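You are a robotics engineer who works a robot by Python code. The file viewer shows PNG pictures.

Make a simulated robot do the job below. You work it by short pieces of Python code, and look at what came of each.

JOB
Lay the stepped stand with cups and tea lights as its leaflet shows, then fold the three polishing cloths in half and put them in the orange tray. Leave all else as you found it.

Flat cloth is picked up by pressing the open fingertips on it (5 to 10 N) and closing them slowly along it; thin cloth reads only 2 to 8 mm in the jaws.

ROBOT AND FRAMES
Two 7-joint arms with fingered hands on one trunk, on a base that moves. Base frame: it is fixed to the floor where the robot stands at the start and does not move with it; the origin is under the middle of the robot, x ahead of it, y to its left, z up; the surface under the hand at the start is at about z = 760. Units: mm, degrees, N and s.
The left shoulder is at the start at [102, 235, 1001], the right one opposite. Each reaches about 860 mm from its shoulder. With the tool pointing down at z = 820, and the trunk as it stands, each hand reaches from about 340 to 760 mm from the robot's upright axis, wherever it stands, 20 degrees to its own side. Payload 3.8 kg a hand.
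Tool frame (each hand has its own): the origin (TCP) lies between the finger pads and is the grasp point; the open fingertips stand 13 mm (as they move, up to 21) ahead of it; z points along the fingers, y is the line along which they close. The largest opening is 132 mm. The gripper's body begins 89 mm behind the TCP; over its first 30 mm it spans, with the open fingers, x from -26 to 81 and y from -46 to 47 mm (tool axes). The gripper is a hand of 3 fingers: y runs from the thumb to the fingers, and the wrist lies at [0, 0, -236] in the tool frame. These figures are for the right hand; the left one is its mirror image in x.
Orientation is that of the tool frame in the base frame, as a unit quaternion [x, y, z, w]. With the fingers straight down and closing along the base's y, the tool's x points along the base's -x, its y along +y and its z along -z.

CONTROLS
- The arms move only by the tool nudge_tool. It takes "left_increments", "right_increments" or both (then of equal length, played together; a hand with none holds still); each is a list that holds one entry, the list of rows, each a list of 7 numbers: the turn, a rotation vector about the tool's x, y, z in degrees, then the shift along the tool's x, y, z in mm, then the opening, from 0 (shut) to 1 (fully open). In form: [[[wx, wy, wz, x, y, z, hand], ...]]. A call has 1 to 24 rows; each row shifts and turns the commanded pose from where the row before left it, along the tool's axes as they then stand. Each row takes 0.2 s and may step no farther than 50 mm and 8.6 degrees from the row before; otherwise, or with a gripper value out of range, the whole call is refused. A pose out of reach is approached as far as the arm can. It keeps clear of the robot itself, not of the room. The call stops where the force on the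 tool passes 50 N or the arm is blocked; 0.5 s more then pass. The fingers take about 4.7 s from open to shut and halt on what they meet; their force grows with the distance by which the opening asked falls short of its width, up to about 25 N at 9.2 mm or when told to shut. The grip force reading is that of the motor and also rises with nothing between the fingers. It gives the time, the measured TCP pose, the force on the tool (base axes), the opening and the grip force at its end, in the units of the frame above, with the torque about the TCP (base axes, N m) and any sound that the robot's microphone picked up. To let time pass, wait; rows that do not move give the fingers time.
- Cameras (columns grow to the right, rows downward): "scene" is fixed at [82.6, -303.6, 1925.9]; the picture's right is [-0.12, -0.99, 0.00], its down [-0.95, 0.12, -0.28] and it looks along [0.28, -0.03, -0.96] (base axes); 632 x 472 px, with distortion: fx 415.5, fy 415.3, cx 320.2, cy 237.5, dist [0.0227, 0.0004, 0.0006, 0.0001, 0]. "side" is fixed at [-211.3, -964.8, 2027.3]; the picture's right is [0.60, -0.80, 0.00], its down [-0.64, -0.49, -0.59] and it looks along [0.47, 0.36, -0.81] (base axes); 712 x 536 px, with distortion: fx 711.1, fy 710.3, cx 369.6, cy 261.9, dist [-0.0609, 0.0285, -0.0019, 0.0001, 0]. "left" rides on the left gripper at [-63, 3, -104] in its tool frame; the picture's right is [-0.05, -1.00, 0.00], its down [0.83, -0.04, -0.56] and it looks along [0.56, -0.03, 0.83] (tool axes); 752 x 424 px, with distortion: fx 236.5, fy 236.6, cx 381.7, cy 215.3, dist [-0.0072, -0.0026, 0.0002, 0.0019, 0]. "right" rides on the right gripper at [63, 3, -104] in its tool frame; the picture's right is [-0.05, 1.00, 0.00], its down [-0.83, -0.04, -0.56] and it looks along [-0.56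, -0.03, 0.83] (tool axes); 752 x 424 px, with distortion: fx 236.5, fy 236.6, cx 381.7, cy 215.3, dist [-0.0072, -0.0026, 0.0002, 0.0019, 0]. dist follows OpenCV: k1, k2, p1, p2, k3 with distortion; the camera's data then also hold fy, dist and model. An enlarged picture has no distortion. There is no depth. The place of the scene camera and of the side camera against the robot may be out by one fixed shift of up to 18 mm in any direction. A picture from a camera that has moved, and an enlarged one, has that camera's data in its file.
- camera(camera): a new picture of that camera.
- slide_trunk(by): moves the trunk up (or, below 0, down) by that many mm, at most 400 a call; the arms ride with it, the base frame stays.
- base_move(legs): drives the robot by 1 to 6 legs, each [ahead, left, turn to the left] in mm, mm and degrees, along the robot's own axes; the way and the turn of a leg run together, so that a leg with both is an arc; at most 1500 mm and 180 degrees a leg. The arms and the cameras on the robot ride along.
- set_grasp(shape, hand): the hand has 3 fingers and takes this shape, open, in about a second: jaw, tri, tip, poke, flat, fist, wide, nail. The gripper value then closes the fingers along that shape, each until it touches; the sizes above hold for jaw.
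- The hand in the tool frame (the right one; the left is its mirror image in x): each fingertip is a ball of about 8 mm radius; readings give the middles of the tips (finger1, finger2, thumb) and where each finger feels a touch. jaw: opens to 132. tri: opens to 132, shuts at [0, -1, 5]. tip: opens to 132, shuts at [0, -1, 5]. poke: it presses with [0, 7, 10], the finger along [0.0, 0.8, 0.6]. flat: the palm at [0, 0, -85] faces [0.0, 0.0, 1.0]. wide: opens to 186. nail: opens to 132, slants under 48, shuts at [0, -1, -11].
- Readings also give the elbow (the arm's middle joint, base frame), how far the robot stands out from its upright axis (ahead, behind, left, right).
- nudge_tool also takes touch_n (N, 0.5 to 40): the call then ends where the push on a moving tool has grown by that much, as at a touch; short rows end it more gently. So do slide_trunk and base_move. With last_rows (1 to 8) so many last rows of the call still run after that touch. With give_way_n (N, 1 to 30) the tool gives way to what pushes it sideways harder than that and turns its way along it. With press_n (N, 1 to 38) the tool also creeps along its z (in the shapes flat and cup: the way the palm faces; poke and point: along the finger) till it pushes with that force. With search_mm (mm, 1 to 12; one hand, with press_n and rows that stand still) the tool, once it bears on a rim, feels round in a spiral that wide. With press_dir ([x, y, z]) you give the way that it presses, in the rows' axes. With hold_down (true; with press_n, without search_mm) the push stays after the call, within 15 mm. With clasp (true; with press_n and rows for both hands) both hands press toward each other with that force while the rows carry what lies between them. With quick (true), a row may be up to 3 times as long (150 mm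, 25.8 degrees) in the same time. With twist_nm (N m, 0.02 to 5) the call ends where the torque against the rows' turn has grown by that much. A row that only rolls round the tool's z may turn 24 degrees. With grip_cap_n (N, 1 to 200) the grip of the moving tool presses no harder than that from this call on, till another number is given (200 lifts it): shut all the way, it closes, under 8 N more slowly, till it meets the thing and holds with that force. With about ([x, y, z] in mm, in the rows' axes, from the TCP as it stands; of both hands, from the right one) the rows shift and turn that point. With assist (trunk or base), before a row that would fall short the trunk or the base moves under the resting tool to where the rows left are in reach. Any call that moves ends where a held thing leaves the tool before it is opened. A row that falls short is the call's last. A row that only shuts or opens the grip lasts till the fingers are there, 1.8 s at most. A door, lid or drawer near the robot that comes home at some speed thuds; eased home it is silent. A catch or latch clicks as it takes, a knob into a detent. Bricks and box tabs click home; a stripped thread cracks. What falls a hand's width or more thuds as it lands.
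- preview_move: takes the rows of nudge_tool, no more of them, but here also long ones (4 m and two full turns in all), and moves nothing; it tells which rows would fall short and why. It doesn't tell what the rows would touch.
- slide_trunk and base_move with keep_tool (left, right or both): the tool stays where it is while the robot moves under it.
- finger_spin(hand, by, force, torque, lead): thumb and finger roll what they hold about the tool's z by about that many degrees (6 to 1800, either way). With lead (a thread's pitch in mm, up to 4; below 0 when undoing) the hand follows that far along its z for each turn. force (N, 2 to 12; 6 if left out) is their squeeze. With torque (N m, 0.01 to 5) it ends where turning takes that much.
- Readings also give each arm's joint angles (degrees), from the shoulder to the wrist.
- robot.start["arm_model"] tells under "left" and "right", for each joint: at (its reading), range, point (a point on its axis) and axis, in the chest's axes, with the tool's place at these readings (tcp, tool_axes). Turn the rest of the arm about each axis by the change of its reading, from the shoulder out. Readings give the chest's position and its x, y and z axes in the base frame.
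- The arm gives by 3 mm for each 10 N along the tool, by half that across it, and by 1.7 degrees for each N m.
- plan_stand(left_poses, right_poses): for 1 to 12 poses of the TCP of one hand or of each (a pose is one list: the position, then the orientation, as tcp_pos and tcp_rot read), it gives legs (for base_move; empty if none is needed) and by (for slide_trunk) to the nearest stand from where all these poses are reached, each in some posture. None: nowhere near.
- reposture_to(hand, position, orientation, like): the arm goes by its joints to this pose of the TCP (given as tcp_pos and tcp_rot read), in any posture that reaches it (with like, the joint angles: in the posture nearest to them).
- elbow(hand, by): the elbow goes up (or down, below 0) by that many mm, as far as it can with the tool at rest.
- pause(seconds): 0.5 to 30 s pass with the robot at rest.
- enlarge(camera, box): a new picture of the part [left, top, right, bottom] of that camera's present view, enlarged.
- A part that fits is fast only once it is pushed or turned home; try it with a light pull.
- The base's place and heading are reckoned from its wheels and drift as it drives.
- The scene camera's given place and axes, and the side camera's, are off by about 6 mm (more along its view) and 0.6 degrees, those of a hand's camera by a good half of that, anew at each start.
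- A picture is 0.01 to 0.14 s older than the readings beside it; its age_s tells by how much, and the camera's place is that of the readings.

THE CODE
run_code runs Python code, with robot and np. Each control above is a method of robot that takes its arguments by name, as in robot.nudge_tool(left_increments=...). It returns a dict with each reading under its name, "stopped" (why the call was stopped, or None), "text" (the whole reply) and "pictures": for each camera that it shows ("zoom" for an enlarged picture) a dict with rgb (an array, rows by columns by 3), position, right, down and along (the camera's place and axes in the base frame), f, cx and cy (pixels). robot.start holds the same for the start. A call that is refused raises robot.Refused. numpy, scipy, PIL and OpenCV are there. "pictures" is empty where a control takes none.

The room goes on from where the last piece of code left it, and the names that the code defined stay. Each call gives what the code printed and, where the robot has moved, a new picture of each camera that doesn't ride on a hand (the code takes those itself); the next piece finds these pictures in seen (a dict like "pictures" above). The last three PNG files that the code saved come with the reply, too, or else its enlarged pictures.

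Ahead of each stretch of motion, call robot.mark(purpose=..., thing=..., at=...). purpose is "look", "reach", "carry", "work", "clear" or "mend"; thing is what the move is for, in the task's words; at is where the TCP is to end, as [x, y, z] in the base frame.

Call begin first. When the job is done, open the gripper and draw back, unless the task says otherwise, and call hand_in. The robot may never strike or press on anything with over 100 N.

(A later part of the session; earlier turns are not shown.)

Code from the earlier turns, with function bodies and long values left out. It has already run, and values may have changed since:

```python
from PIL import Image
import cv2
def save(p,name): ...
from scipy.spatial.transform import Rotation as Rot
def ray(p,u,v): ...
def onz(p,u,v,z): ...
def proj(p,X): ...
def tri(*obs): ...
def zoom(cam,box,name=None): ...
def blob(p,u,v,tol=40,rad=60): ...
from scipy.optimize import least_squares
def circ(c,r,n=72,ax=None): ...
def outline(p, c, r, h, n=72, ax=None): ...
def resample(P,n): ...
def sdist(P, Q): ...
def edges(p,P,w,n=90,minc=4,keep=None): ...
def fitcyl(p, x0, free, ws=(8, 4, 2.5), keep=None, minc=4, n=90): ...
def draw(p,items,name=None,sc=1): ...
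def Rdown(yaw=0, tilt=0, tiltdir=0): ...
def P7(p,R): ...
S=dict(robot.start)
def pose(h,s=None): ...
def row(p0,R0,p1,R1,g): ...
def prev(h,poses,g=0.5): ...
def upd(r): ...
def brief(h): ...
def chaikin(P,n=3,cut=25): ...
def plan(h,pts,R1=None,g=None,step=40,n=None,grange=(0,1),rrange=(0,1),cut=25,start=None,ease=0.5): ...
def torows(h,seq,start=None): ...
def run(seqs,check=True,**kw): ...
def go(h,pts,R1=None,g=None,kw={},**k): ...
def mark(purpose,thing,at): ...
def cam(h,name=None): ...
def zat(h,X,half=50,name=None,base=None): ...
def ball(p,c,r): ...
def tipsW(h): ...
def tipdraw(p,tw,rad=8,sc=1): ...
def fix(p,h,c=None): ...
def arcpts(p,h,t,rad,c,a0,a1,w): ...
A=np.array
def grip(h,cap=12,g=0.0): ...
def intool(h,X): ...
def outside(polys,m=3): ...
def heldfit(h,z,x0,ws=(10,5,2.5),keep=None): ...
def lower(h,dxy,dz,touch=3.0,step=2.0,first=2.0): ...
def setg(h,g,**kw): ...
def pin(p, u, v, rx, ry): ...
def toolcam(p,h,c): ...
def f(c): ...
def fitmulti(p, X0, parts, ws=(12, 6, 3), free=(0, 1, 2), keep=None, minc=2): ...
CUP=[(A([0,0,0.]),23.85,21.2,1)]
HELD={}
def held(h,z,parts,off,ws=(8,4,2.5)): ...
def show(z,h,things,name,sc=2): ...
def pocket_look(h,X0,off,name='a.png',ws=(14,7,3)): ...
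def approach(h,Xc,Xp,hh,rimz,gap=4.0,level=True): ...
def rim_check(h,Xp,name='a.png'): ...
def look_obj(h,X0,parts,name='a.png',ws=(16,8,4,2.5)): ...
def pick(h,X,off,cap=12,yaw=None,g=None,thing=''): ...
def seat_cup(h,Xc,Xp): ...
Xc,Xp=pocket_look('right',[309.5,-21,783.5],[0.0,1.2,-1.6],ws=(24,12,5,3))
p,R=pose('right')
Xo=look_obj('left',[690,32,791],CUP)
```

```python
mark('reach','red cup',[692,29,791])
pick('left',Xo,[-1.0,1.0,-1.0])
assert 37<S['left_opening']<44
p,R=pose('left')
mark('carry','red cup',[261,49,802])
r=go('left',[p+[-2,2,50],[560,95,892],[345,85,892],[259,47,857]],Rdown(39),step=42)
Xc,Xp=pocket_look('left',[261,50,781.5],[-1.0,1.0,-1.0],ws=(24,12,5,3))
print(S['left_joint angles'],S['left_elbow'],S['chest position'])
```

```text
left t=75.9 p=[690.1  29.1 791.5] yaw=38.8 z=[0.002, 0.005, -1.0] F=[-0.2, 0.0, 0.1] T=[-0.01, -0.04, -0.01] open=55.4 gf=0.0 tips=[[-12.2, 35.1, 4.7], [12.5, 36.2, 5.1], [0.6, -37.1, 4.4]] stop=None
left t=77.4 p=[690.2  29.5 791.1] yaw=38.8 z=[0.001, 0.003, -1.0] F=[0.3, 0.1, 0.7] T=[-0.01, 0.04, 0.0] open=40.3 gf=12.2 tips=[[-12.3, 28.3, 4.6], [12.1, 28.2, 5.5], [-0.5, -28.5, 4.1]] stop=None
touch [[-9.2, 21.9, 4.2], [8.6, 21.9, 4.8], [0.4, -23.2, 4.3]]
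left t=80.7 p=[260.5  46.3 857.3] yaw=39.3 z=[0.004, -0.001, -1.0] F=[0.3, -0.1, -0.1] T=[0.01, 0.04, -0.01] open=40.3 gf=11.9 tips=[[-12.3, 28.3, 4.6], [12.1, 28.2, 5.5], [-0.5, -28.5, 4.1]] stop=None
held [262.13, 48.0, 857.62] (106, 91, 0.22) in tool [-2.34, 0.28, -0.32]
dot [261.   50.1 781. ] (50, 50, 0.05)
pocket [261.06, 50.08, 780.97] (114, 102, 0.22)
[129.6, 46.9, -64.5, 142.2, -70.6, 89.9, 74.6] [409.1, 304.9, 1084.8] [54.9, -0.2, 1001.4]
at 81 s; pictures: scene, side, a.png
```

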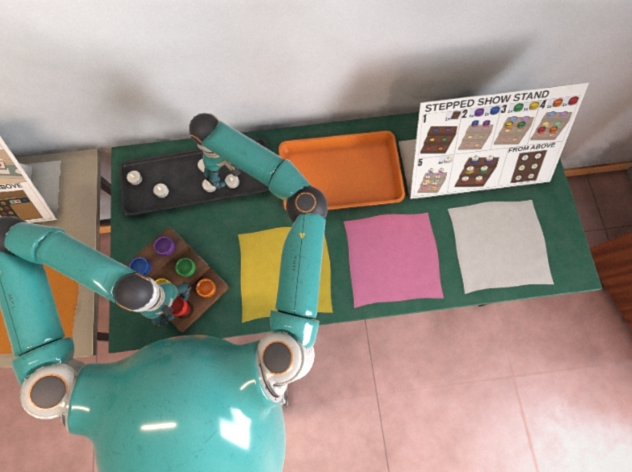

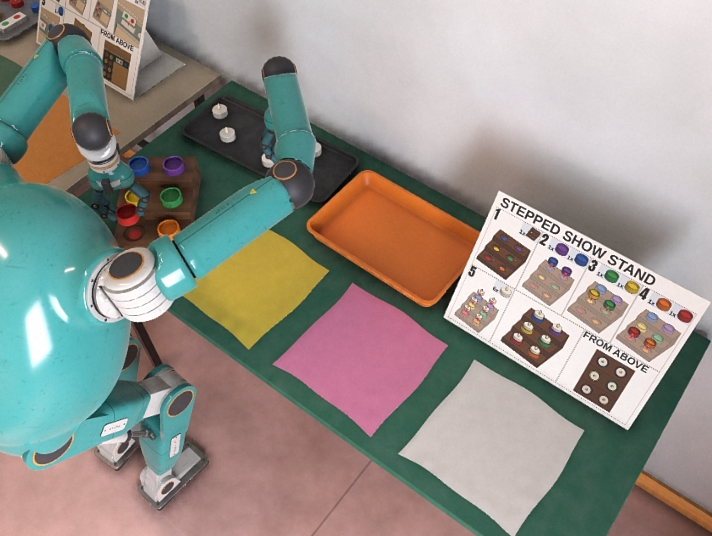

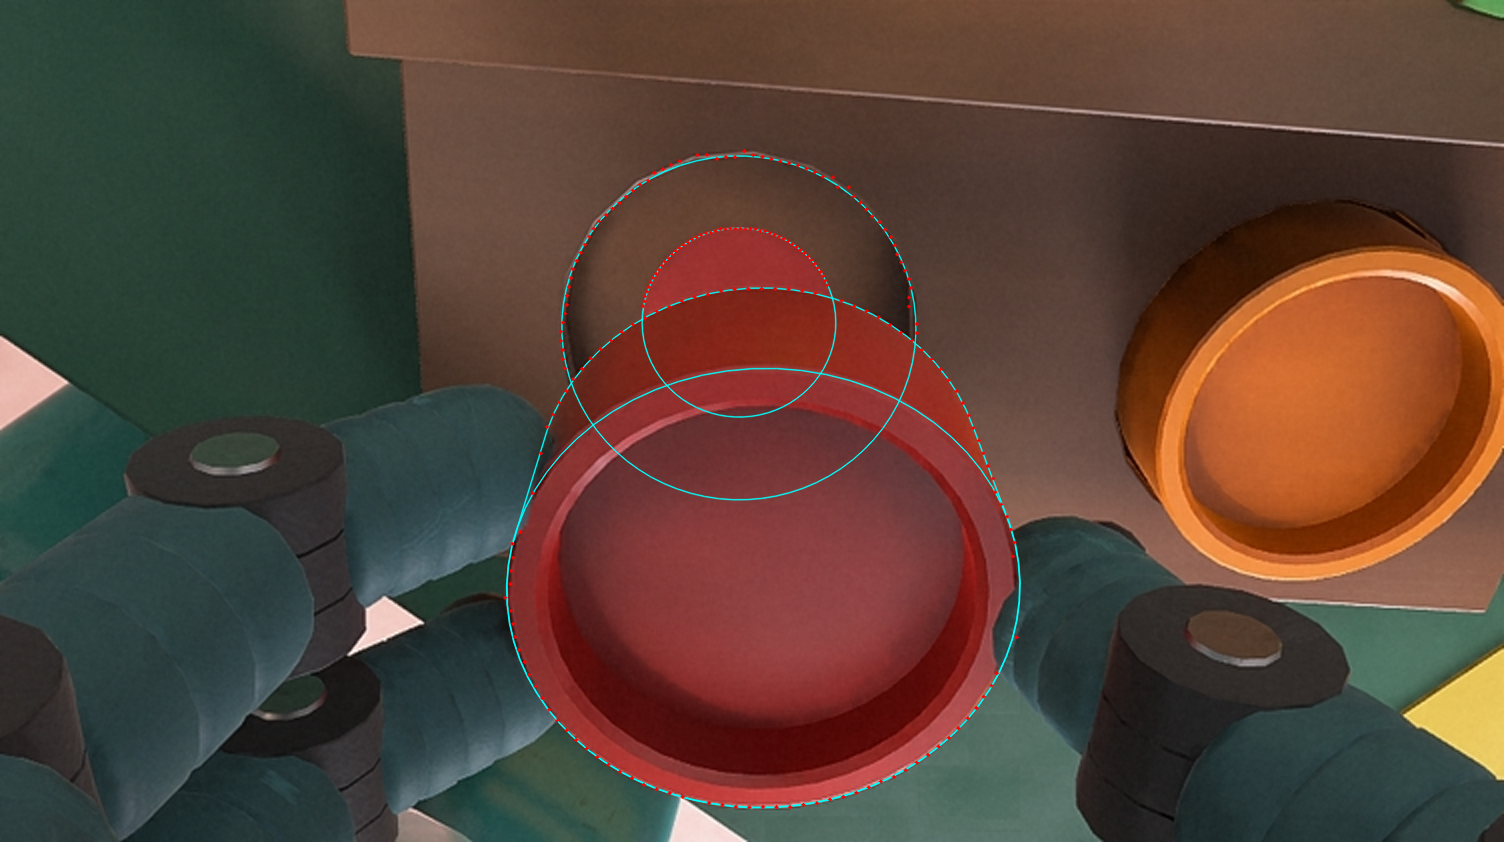

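```python
p,R=pose('left')
seq=plan('left',[[259.4,48.4,830],[259.4,48.4,799]],Rdown(39.3),step=6)
print(robot.preview_move(left_increments=[torows('left',seq)])['text'])
AM=robot.start['arm_model']
def fk(h,q,s=None):
    s=S if s is None else s
    m=AM[h]; Rm=np.eye(3); t=np.zeros(3); pts=[]
    for i in range(7):
        a=np.array(m['axis'][i]); pt=np.array(m['point'][i]); pts.append(Rm@pt+t)
        Ri=Rot.from_rotvec(a/np.linalg.norm(a)*np.radians(q[i]-m['at'][i])).as_matrix()
        t=Rm@(pt-Ri@pt)+t; Rm=Rm@Ri
    C=np.array(s['chest axes']).T; c=np.array(s['chest position'])
    return C@(Rm@np.array(m['tcp'])+t)+c, C@Rm@np.array(m['tool_axes']).T, [C@x+c for x in pts]
P,Rm,pts=fk('left',S['left_joint angles']); print(P,p,np.array(pts))
def ik(h,p,R,q0,w=0.02):
    rg=np.array(AM[h]['range'])
    def f(q):
        P,Rm,_=fk(h,q); return np.r_[P-p,(Rot.from_matrix(Rm)*R.inv()).as_rotvec(degrees=True)*4,w*(q-q0)]
    s=least_squares(f,np.clip(q0,rg[:,0]+.1,rg[:,1]-.1),bounds=(rg[:,0],rg[:,1])); return s.x,np.linalg.norm(s.fun[:6])
print(ik('left',np.array([259.4,48.4,801])+(P-p),Rdown(39.3),np.array(S['left_joint angles'])))
```

```text
every row is in reach
left fingertips at the last pose, as now bent (base frame): [[251.0, 78.0, 794.0], [232.0, 63.0, 794.0], [278.0, 26.0, 795.0]]
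[260.5  46.2 857. ] [260.5  46.3 857.3] [[  71.8  173.7  990.7]
 [ 102.2  232.8 1009.1]
 [ 191.9  262.9 1029.5]
 [ 408.6  305.2 1084.6]
 [ 376.2  211.4 1094.2]
 [ 259.1   46.3 1093.3]
 [ 259.4   46.3 1038.3]]
(array([100.3,  32.3, -50.8, 144. , -86. , 115. ,  79.3]), np.float64(0.5870748383238965))
at 81 s; pictures: scene, side
```

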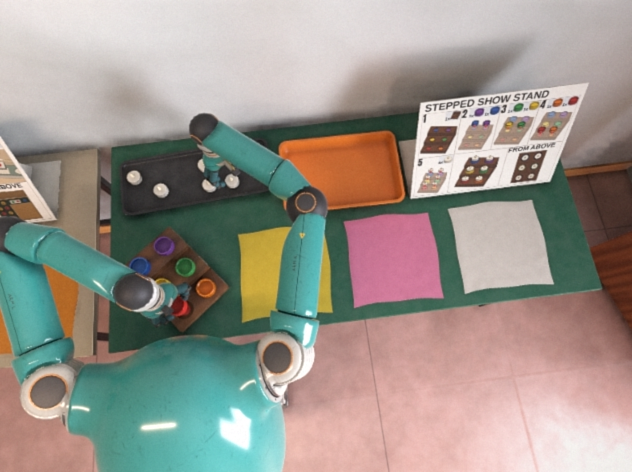

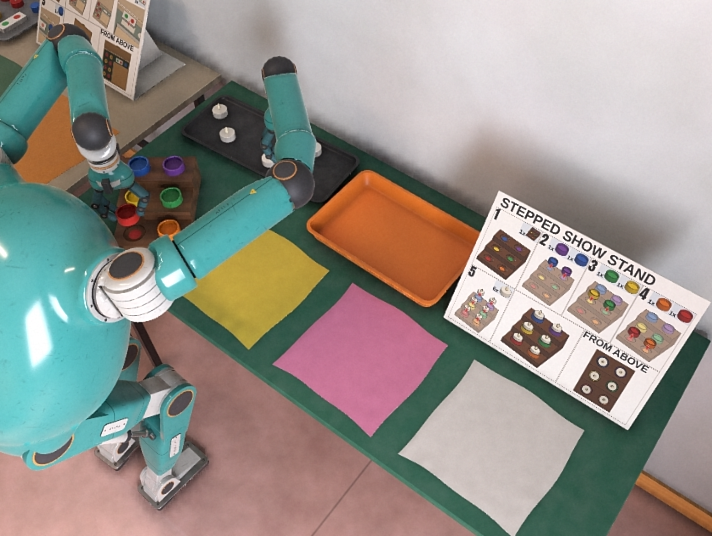

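```python
approach('left',Xc,Xp,21.2,Xp[2]+5.9,gap=5)
print(S['left_joint angles'],S['left_elbow'],S['chest position'],brief('right'))
Xc,Xp2=rim_check('left',Xp)
```

```text
left t=82.2 p=[259.6  48.1 813.2] yaw=39.0 z=[-0.006, -0.002, -1.0] F=[0.0, 0.0, -0.1] T=[-0.01, -0.01, -0.02] open=40.3 gf=11.5 tips=[[-12.3, 28.3, 4.6], [12.1, 28.2, 5.5], [-0.5, -28.5, 4.1]] stop=None
[105.1, 35.0, -51.8, 143.8, -82.6, 110.7, 79.2] [416.9, 279.0, 940.0] [55.0, 0.1, 1001.4] right t=82.2 p=[ 625.3 -107.9  833.8] yaw=39.2 z=[0.003, -0.003, -1.0] F=[0.0, -0.3, 0.0] T=[0.05, -0.01, -0.01] open=48.2 gf=0.1 tips=[[11.8, 31.9, 5.1], [-11.3, 32.1, 5.0], [0.2, -33.2, 3.9]] stop=None
held [261.24, 50.2, 813.61] (95, 90, 0.26) in tool [-2.59, 0.6, -0.42]
rim [262.37, 49.29, 780.97] (38, 34, 0.4) corr [1.13, -0.91] to seat 11.4
at 82 s; pictures: scene, side, a.png
```

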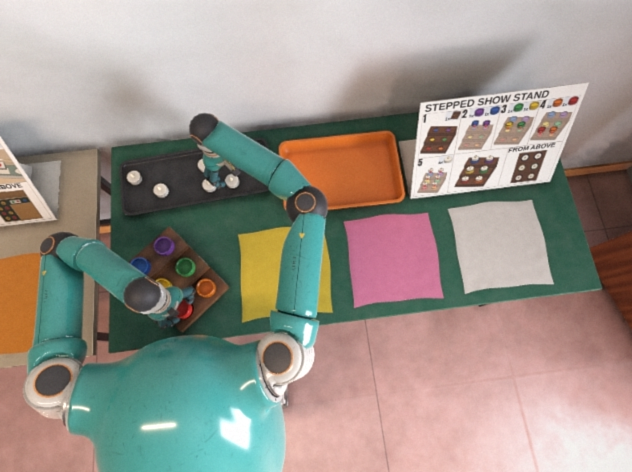

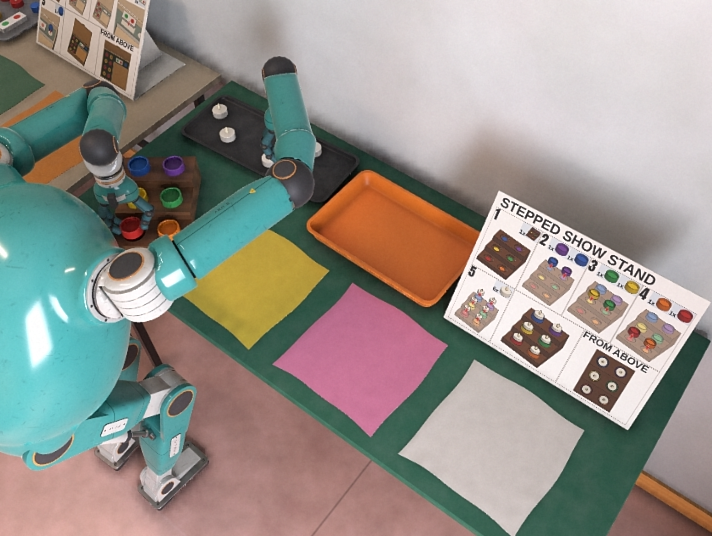

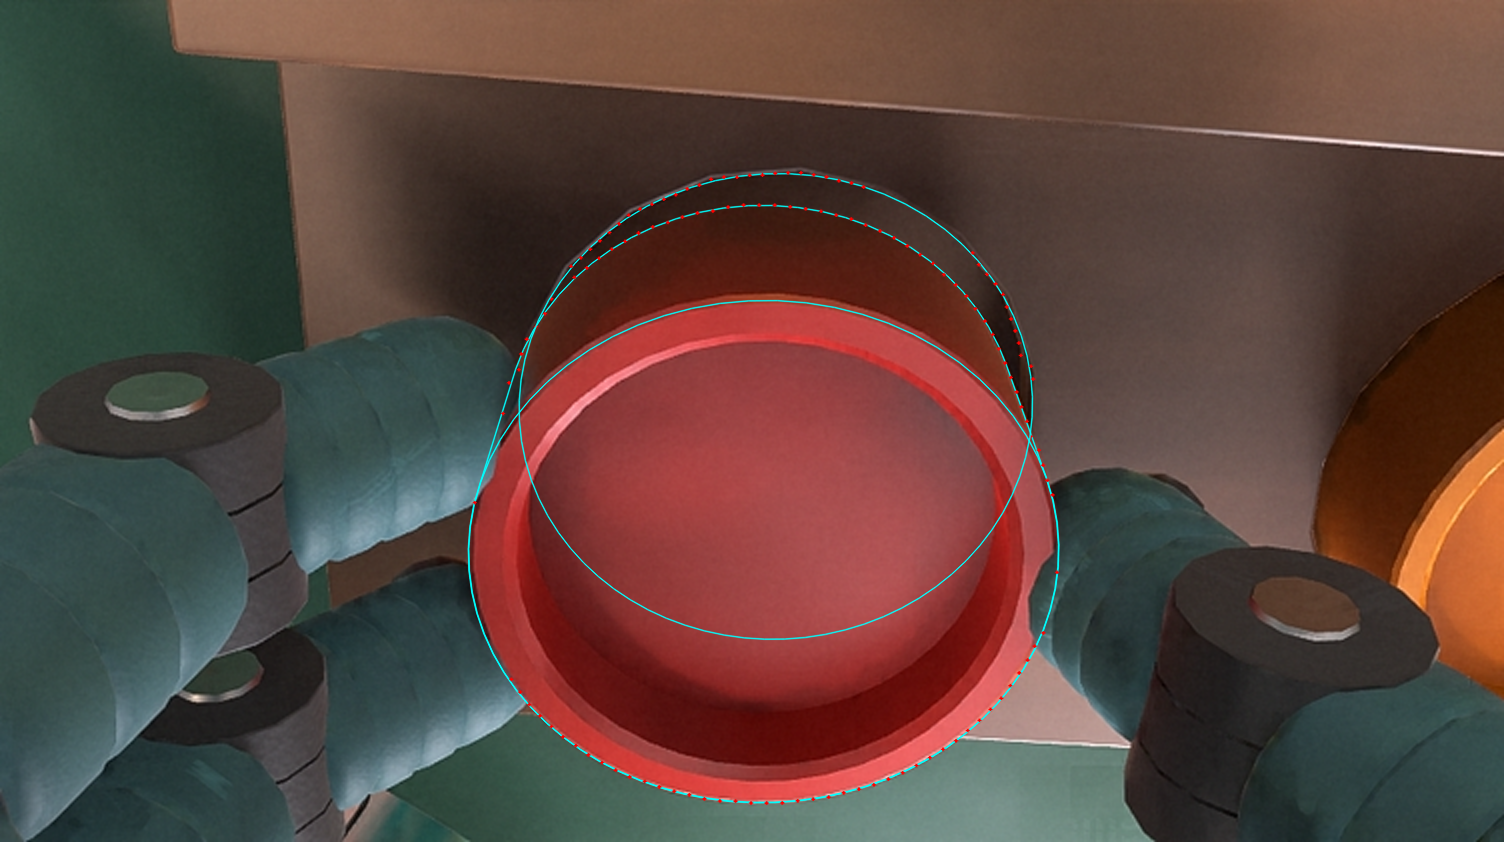

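```python
z0=pose('left')[0][2]
r=lower('left',(Xp2-Xc)[:2],13.6)
print('went',z0-pose('left')[0][2],S.get('left_touch'),S['left_joint angles'],S['left_elbow'])
zoom('left',[303,115,463,250],'a.png');
```

```text
left t=84.3 p=[260.6  47.2 801.5] yaw=38.9 z=[-0.004, -0.001, -1.0] F=[0.6, 0.0, 1.2] T=[0.03, 0.09, -0.02] open=40.6 gf=11.7 tips=[[-12.3, 28.3, 4.6], [11.9, 26.5, 4.8], [-0.5, -28.5, 4.1]] stop=stopped in row 7 (left hand): the force on the tool changed by as much as was asked; the commanded pose now lies on the row's line, as far along as the tool got
went 11.700000000000045 [[-8.4, 23.1, 4.9], [9.1, 21.5, 5.3], [0.0, -23.2, 4.6]] [101.3, 33.2, -51.4, 143.7, -85.7, 113.6, 78.5] [411.9, 276.1, 916.0]
at 84 s; pictures: scene, side, a.png
```

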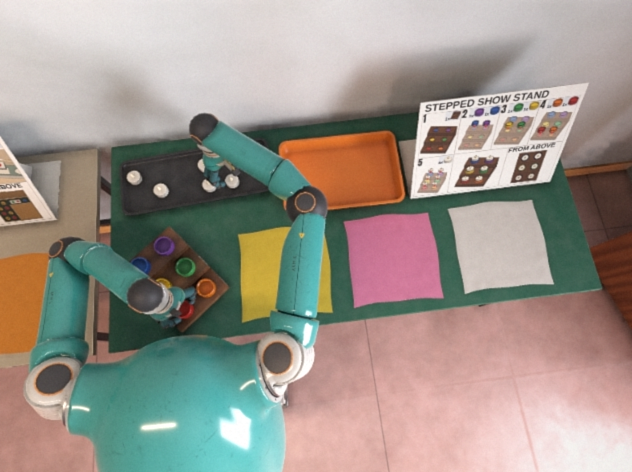

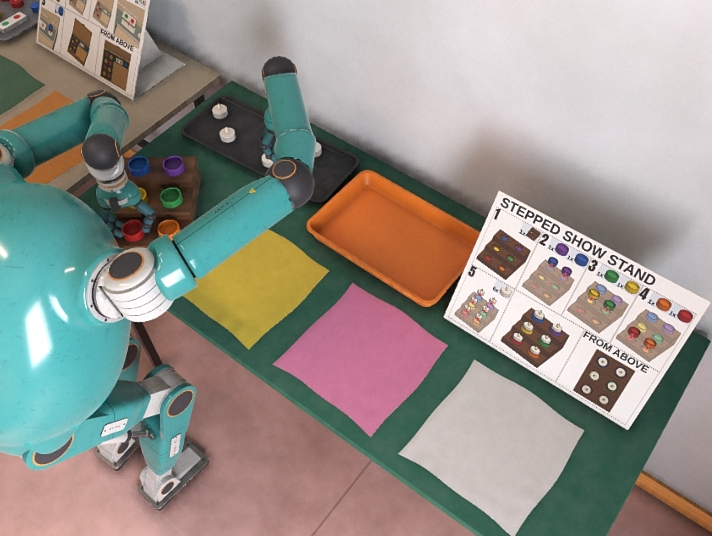

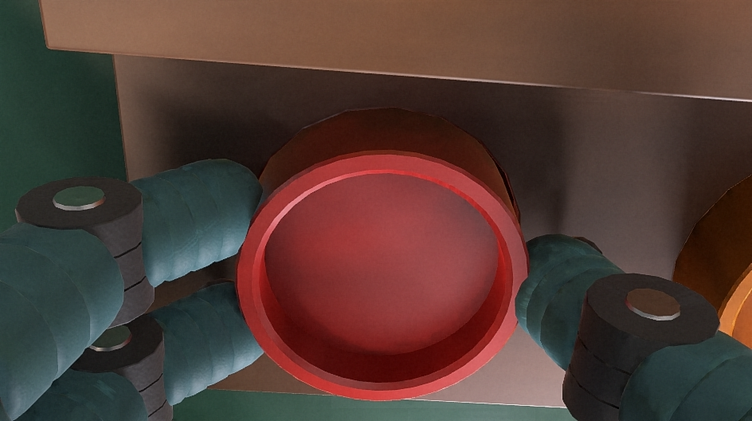

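```python
TEA=[(A([0,0,0.]),19.0,16.0,1)]
mark('clear','red cup',[261,47,885])
setg('left',56/132)
p,R=pose('left')
mark('reach','tea light',[621.5,102,832])
go('left',[p+[0,0,84],[345,66,893],[590,99,880],[621.5,102,832]],Rdown(39),g=48/132,grange=(0.4,0.6),step=42,cut=16)
print(S['left_joint angles'],S['left_elbow'])
Xo=look_obj('left',[621.5,102,786],TEA)
zoom('side',[105,140,215,250],'c.png');
```

```text
left t=85.5 p=[260.6  47.2 801.1] yaw=38.9 z=[-0.006, -0.002, -1.0] F=[0.1, 0.1, 0.0] T=[-0.02, 0.0, -0.01] open=55.2 gf=0.0 tips=[[-11.7, 34.5, 5.0], [12.0, 35.6, 5.4], [0.5, -36.6, 3.9]] stop=None
left t=88.8 p=[621.3 102.7 832. ] yaw=39.2 z=[-0.004, -0.001, -1.0] F=[0.1, 0.2, 0.3] T=[-0.04, 0.01, -0.02] open=47.9 gf=0.1 tips=[[-11.9, 32.1, 4.8], [12.2, 31.6, 4.7], [0.2, -32.9, 3.7]] stop=None
[120.4, 46.6, -69.9, 71.0, -87.8, 97.0, 0.6] [414.9, 315.0, 1030.8]
obj [620.93, 102.27, 784.93] (120, 120, 0.24)
at 89 s; pictures: scene, side, a.png, c.png
```

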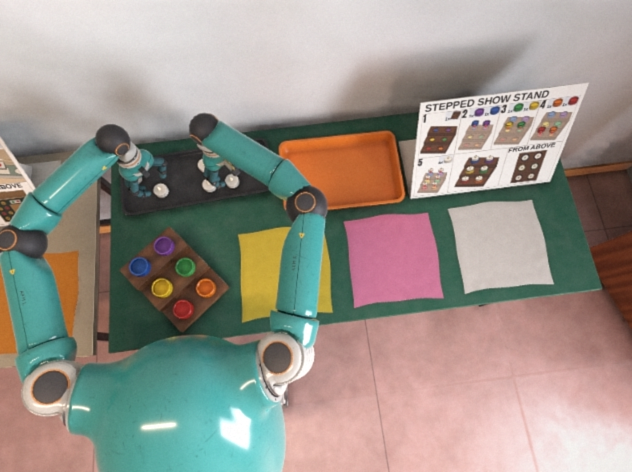

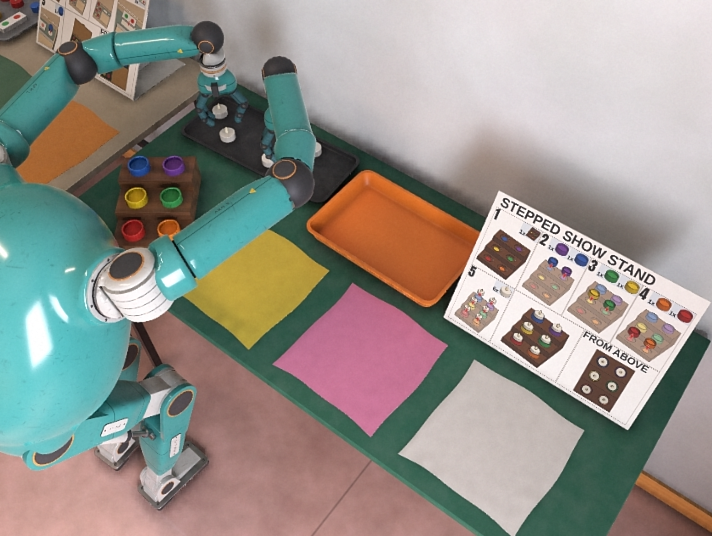

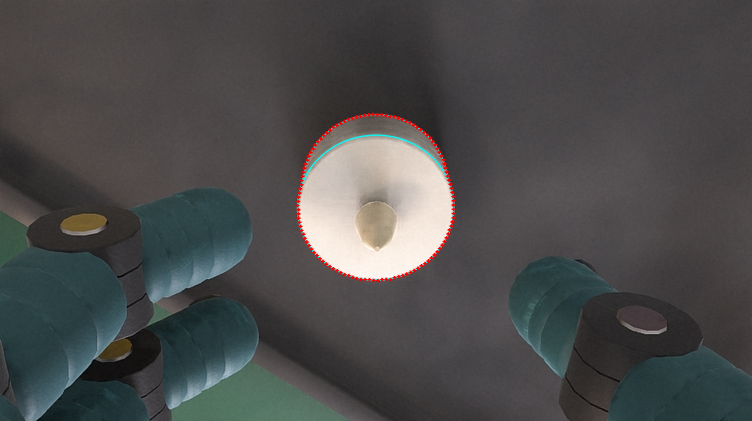

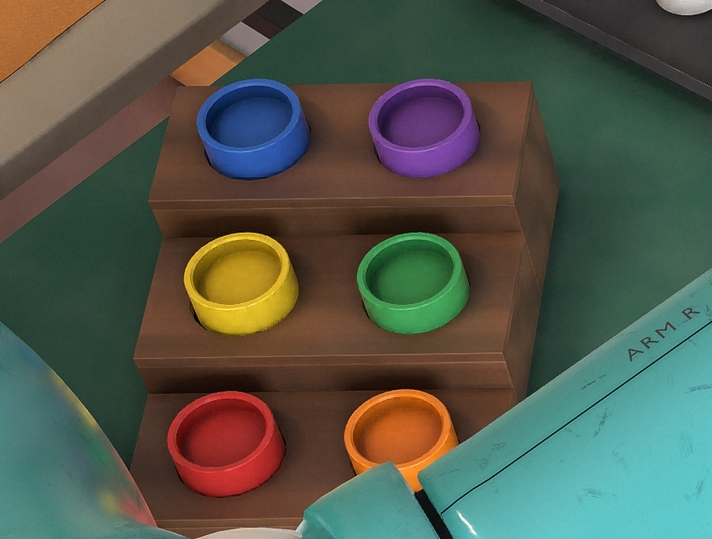

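```python
TEA=[(A([0,0,0.]),18.9,16.0,1)]
Xo[2]=785.6
pick('left',Xo,[-1.0,1.2,0.5],cap=9)
z=zoom('left',[303,115,463,250]); z['tcp']=pose('left')
Xc,Qc=held('left',z,TEA,[-1,1,0.5]); show(z,'left',[(Xc,TEA,Qc)],'a.png')
```

```text
left t=90.2 p=[620.6 101.  786.1] yaw=39.0 z=[0.007, -0.002, -1.0] F=[0.3, 0.4, 0.4] T=[-0.07, 0.04, -0.01] open=47.9 gf=0.2 tips=[[-11.9, 32.1, 4.8], [12.2, 31.6, 4.7], [0.2, -32.9, 3.7]] stop=None
left t=91.8 p=[620.8 100.8 786.2] yaw=39.0 z=[0.007, -0.002, -1.0] F=[0.4, 0.3, 0.4] T=[-0.04, 0.07, -0.01] open=30.2 gf=9.3 tips=[[-11.7, 23.2, 4.6], [12.0, 22.9, 4.7], [-0.4, -22.6, 3.6]] stop=None
touch [[-8.3, 18.5, 5.6], [8.9, 18.1, 5.7], [0.3, -17.7, 4.4]]
held [621.88, 102.54, 785.71] (106, 99, 0.26) in tool [-1.93, 0.67, 0.49]
at 92 s; pictures: scene, side, a.png
```

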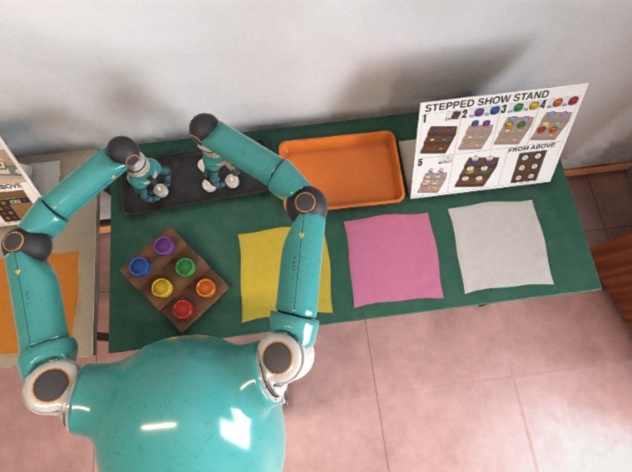

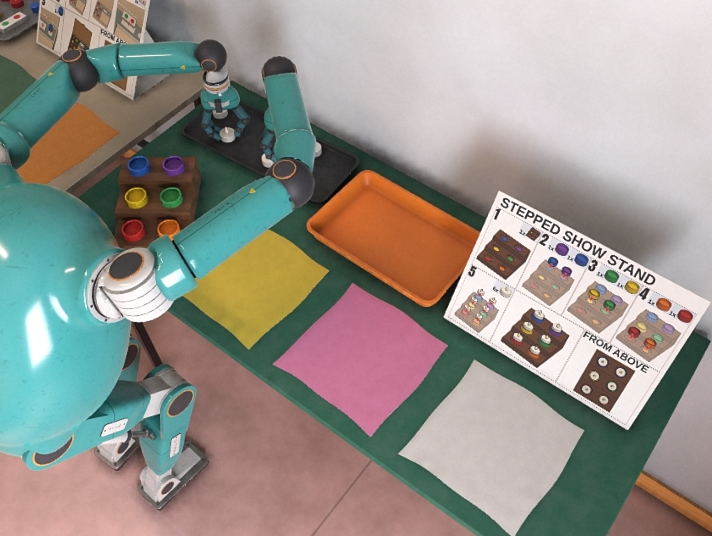

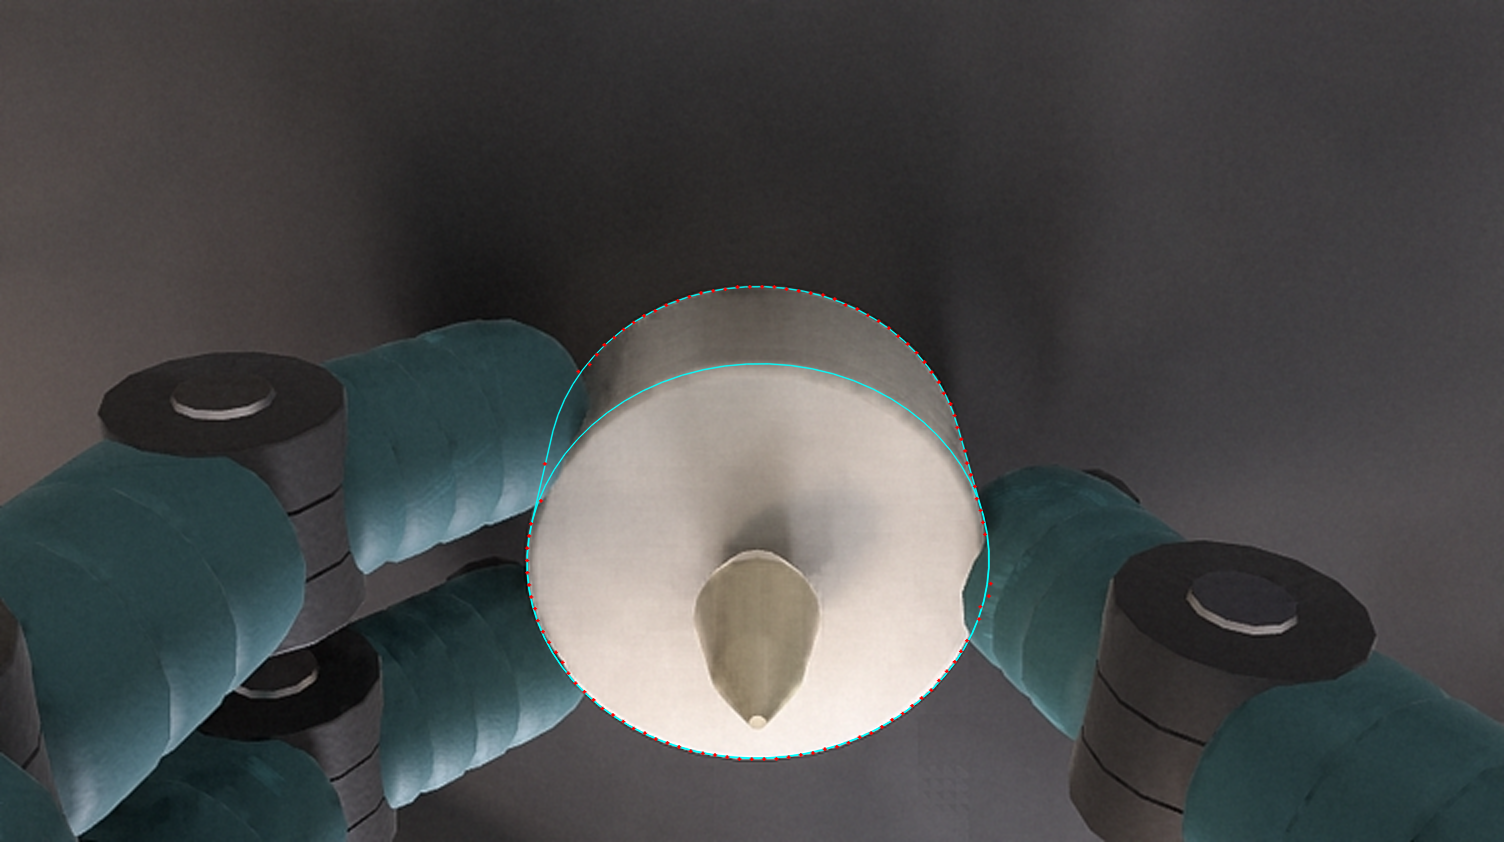

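```python
p,R=pose('left')
mark('carry','tea light',[318.5,93.5,840])
r=go('left',[p+[0,0,60],[520,105,898],[350,96,895],[314,90,882]],Rdown(39),step=42)
z=zoom('left',[293,95,473,250]); z['tcp']=pose('left'); ZT1=z
Xc,Qc=held('left',z,TEA,HELD['left'])
RING=[(A([0,0,-0.35]),20.25,0,1),(A([0,0,-0.3]),23.7,0,1)]
show(z,'left',[(Xc,TEA,Qc),(A([319.3,95.1,827.5]),RING,[])],'a.png')
Image.fromarray(cv2.resize(z['rgb'][:300,200:560],None,fx=4,fy=4,interpolation=cv2.INTER_CUBIC)).save('b.png')
```

```text
left t=94.7 p=[315.   89.1 882.8] yaw=39.2 z=[0.002, 0.005, -1.0] F=[0.1, 0.4, 0.1] T=[-0.06, 0.01, -0.01] open=30.2 gf=8.8 tips=[[-11.7, 23.2, 4.6], [12.0, 22.9, 4.7], [-0.4, -22.6, 3.6]] stop=None
held [315.87, 91.16, 882.02] (106, 99, 0.25) in tool [-1.97, 1.05, 0.79]
at 95 s; pictures: scene, side, a.png, b.png
```

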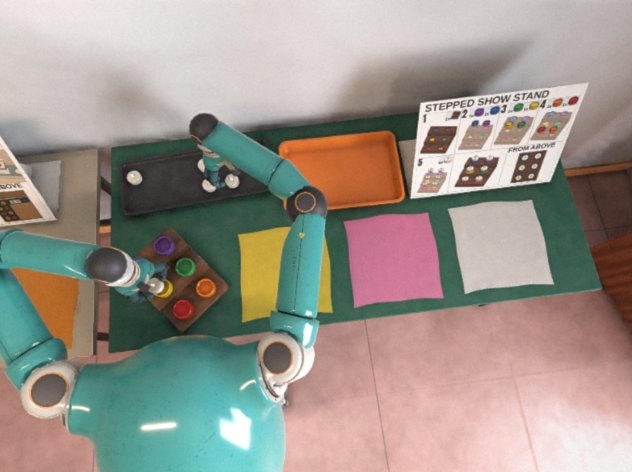

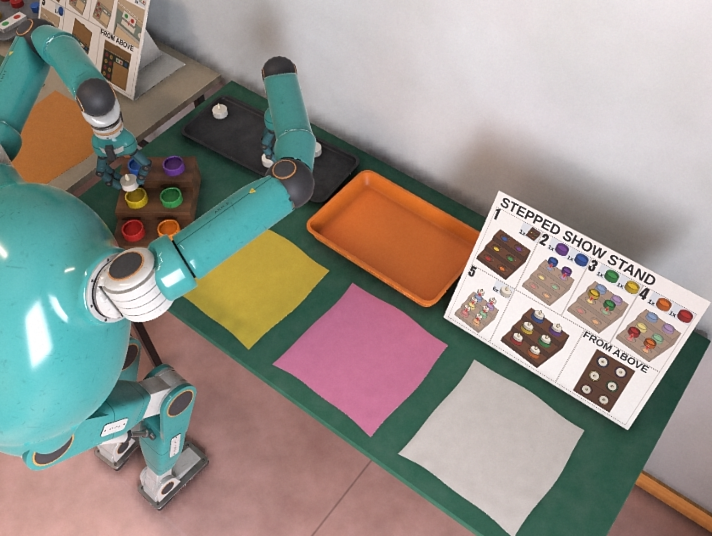

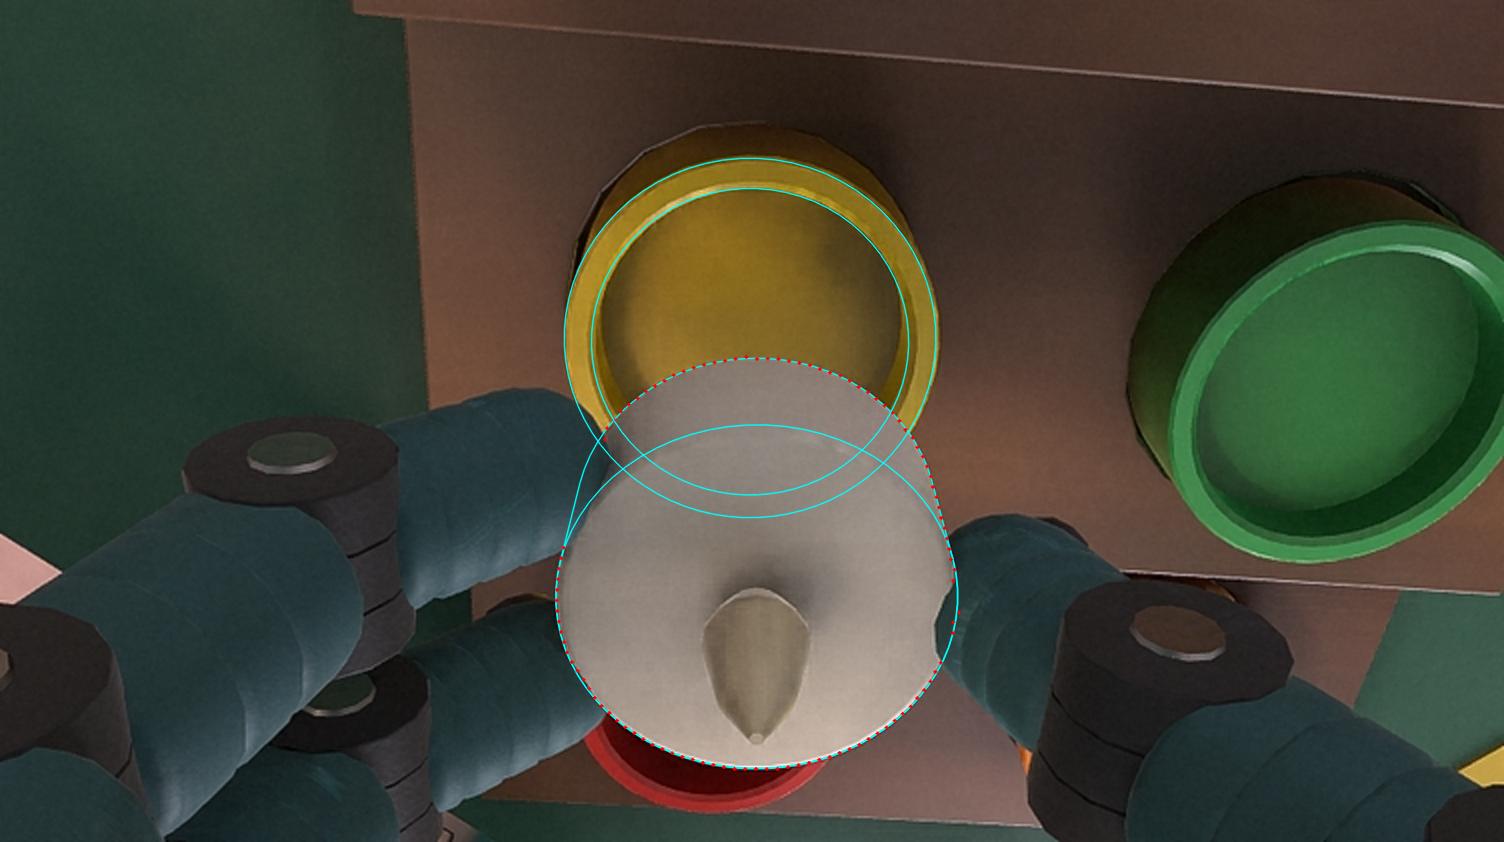

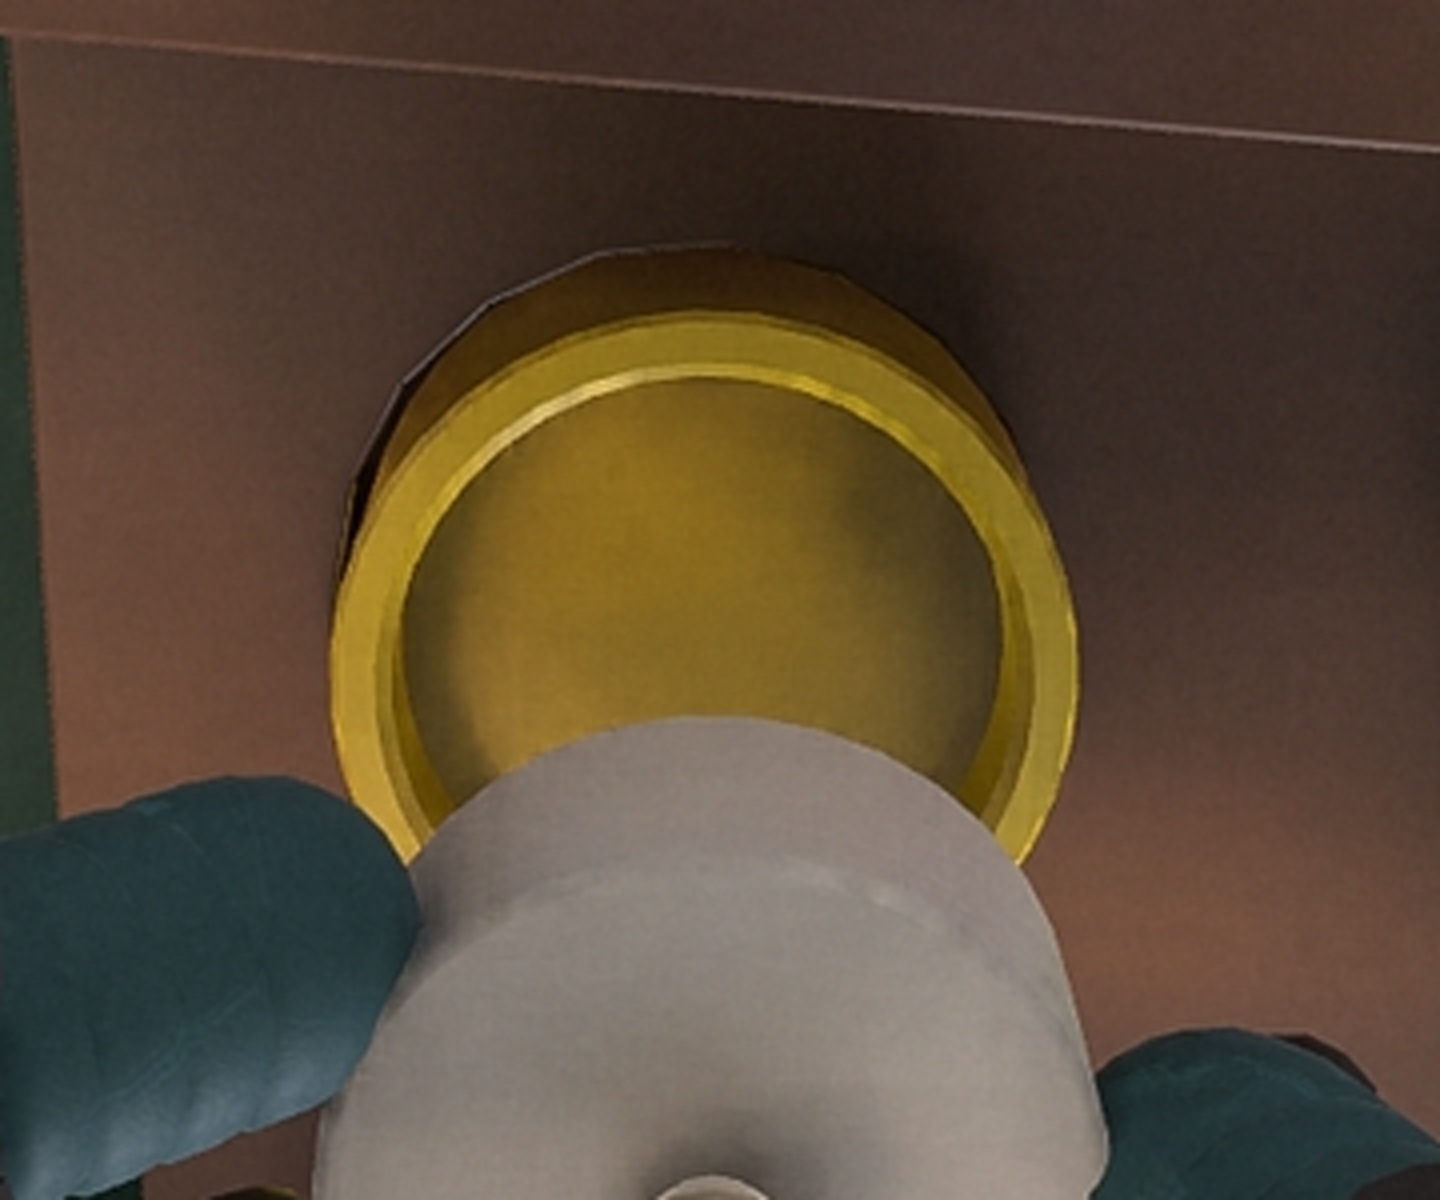

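```python
RING=[(A([0,0,-0.8]),19.95,0,1),(A([0,0,-0.4]),23.8,0,1)]
def ring_look(h,X0,z=None,ws=(9,5,3),box=(293,95,473,250),name='a.png',free=(0,1)):
    if z is None: z=zoom(h,list(box)); z['tcp']=pose(h)
    zf=fix(z,h); Xc,Qc=held(h,z,TEA,HELD[h],ws=(6,3,2))
    fing=[ball(zf,t,10.5) for t in tipsW(h)]
    kp=outside([outline(zf,Xc,18.9,16)]+fing,5)
    X,Qp,st=fitmulti(zf,X0,RING,ws=ws,free=free,keep=kp)
    print('ring',np.round(X,2).tolist(),st,'corr',np.round((X-Xc)[:2],2).tolist(),'to rim',round(Xc[2]-16-X[2],1))
    show(z,h,[(Xc,TEA,Qc),(X,RING,Qp)],name); return Xc,X
Xc,Xr=ring_look('left',[319.3,95.1,827.5],z=ZT1,name='c.png')
ring_look('left',Xr,z=ZT1,free=(0,1,2),name='c.png')
approach('left',Xc,Xr,16,Xr[2],gap=4)
Xc,Xr2=ring_look('left',Xr,box=(303,115,463,250))
```

```text
held [315.86, 91.16, 882.02] (105, 102, 0.25) in tool [-1.97, 1.05, 0.79]
ring [319.64, 95.02, 827.5] (141, 124, 0.23) corr [3.78, 3.86] to rim 38.5
held [315.86, 91.16, 882.02] (105, 102, 0.25) in tool [-1.97, 1.05, 0.79]
ring [319.68, 95.05, 827.76] (140, 124, 0.23) corr [3.82, 3.89] to rim 38.3
left t=95.9 p=[318.4  93.  847.8] yaw=39.2 z=[-0.01, -0.001, -1.0] F=[0.5, 0.1, 0.3] T=[-0.03, 0.09, -0.01] open=30.2 gf=8.7 tips=[[-11.7, 23.2, 4.6], [12.0, 22.9, 4.7], [-0.4, -22.6, 3.6]] stop=None
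held [319.11, 94.67, 847.09] (106, 99, 0.27) in tool [-1.61, 0.85, 0.7]
ring [319.91, 94.4, 827.5] (99, 97, 0.23) corr [0.8, -0.27] to rim 3.6
at 96 s; pictures: scene, side, c.png, a.png
```

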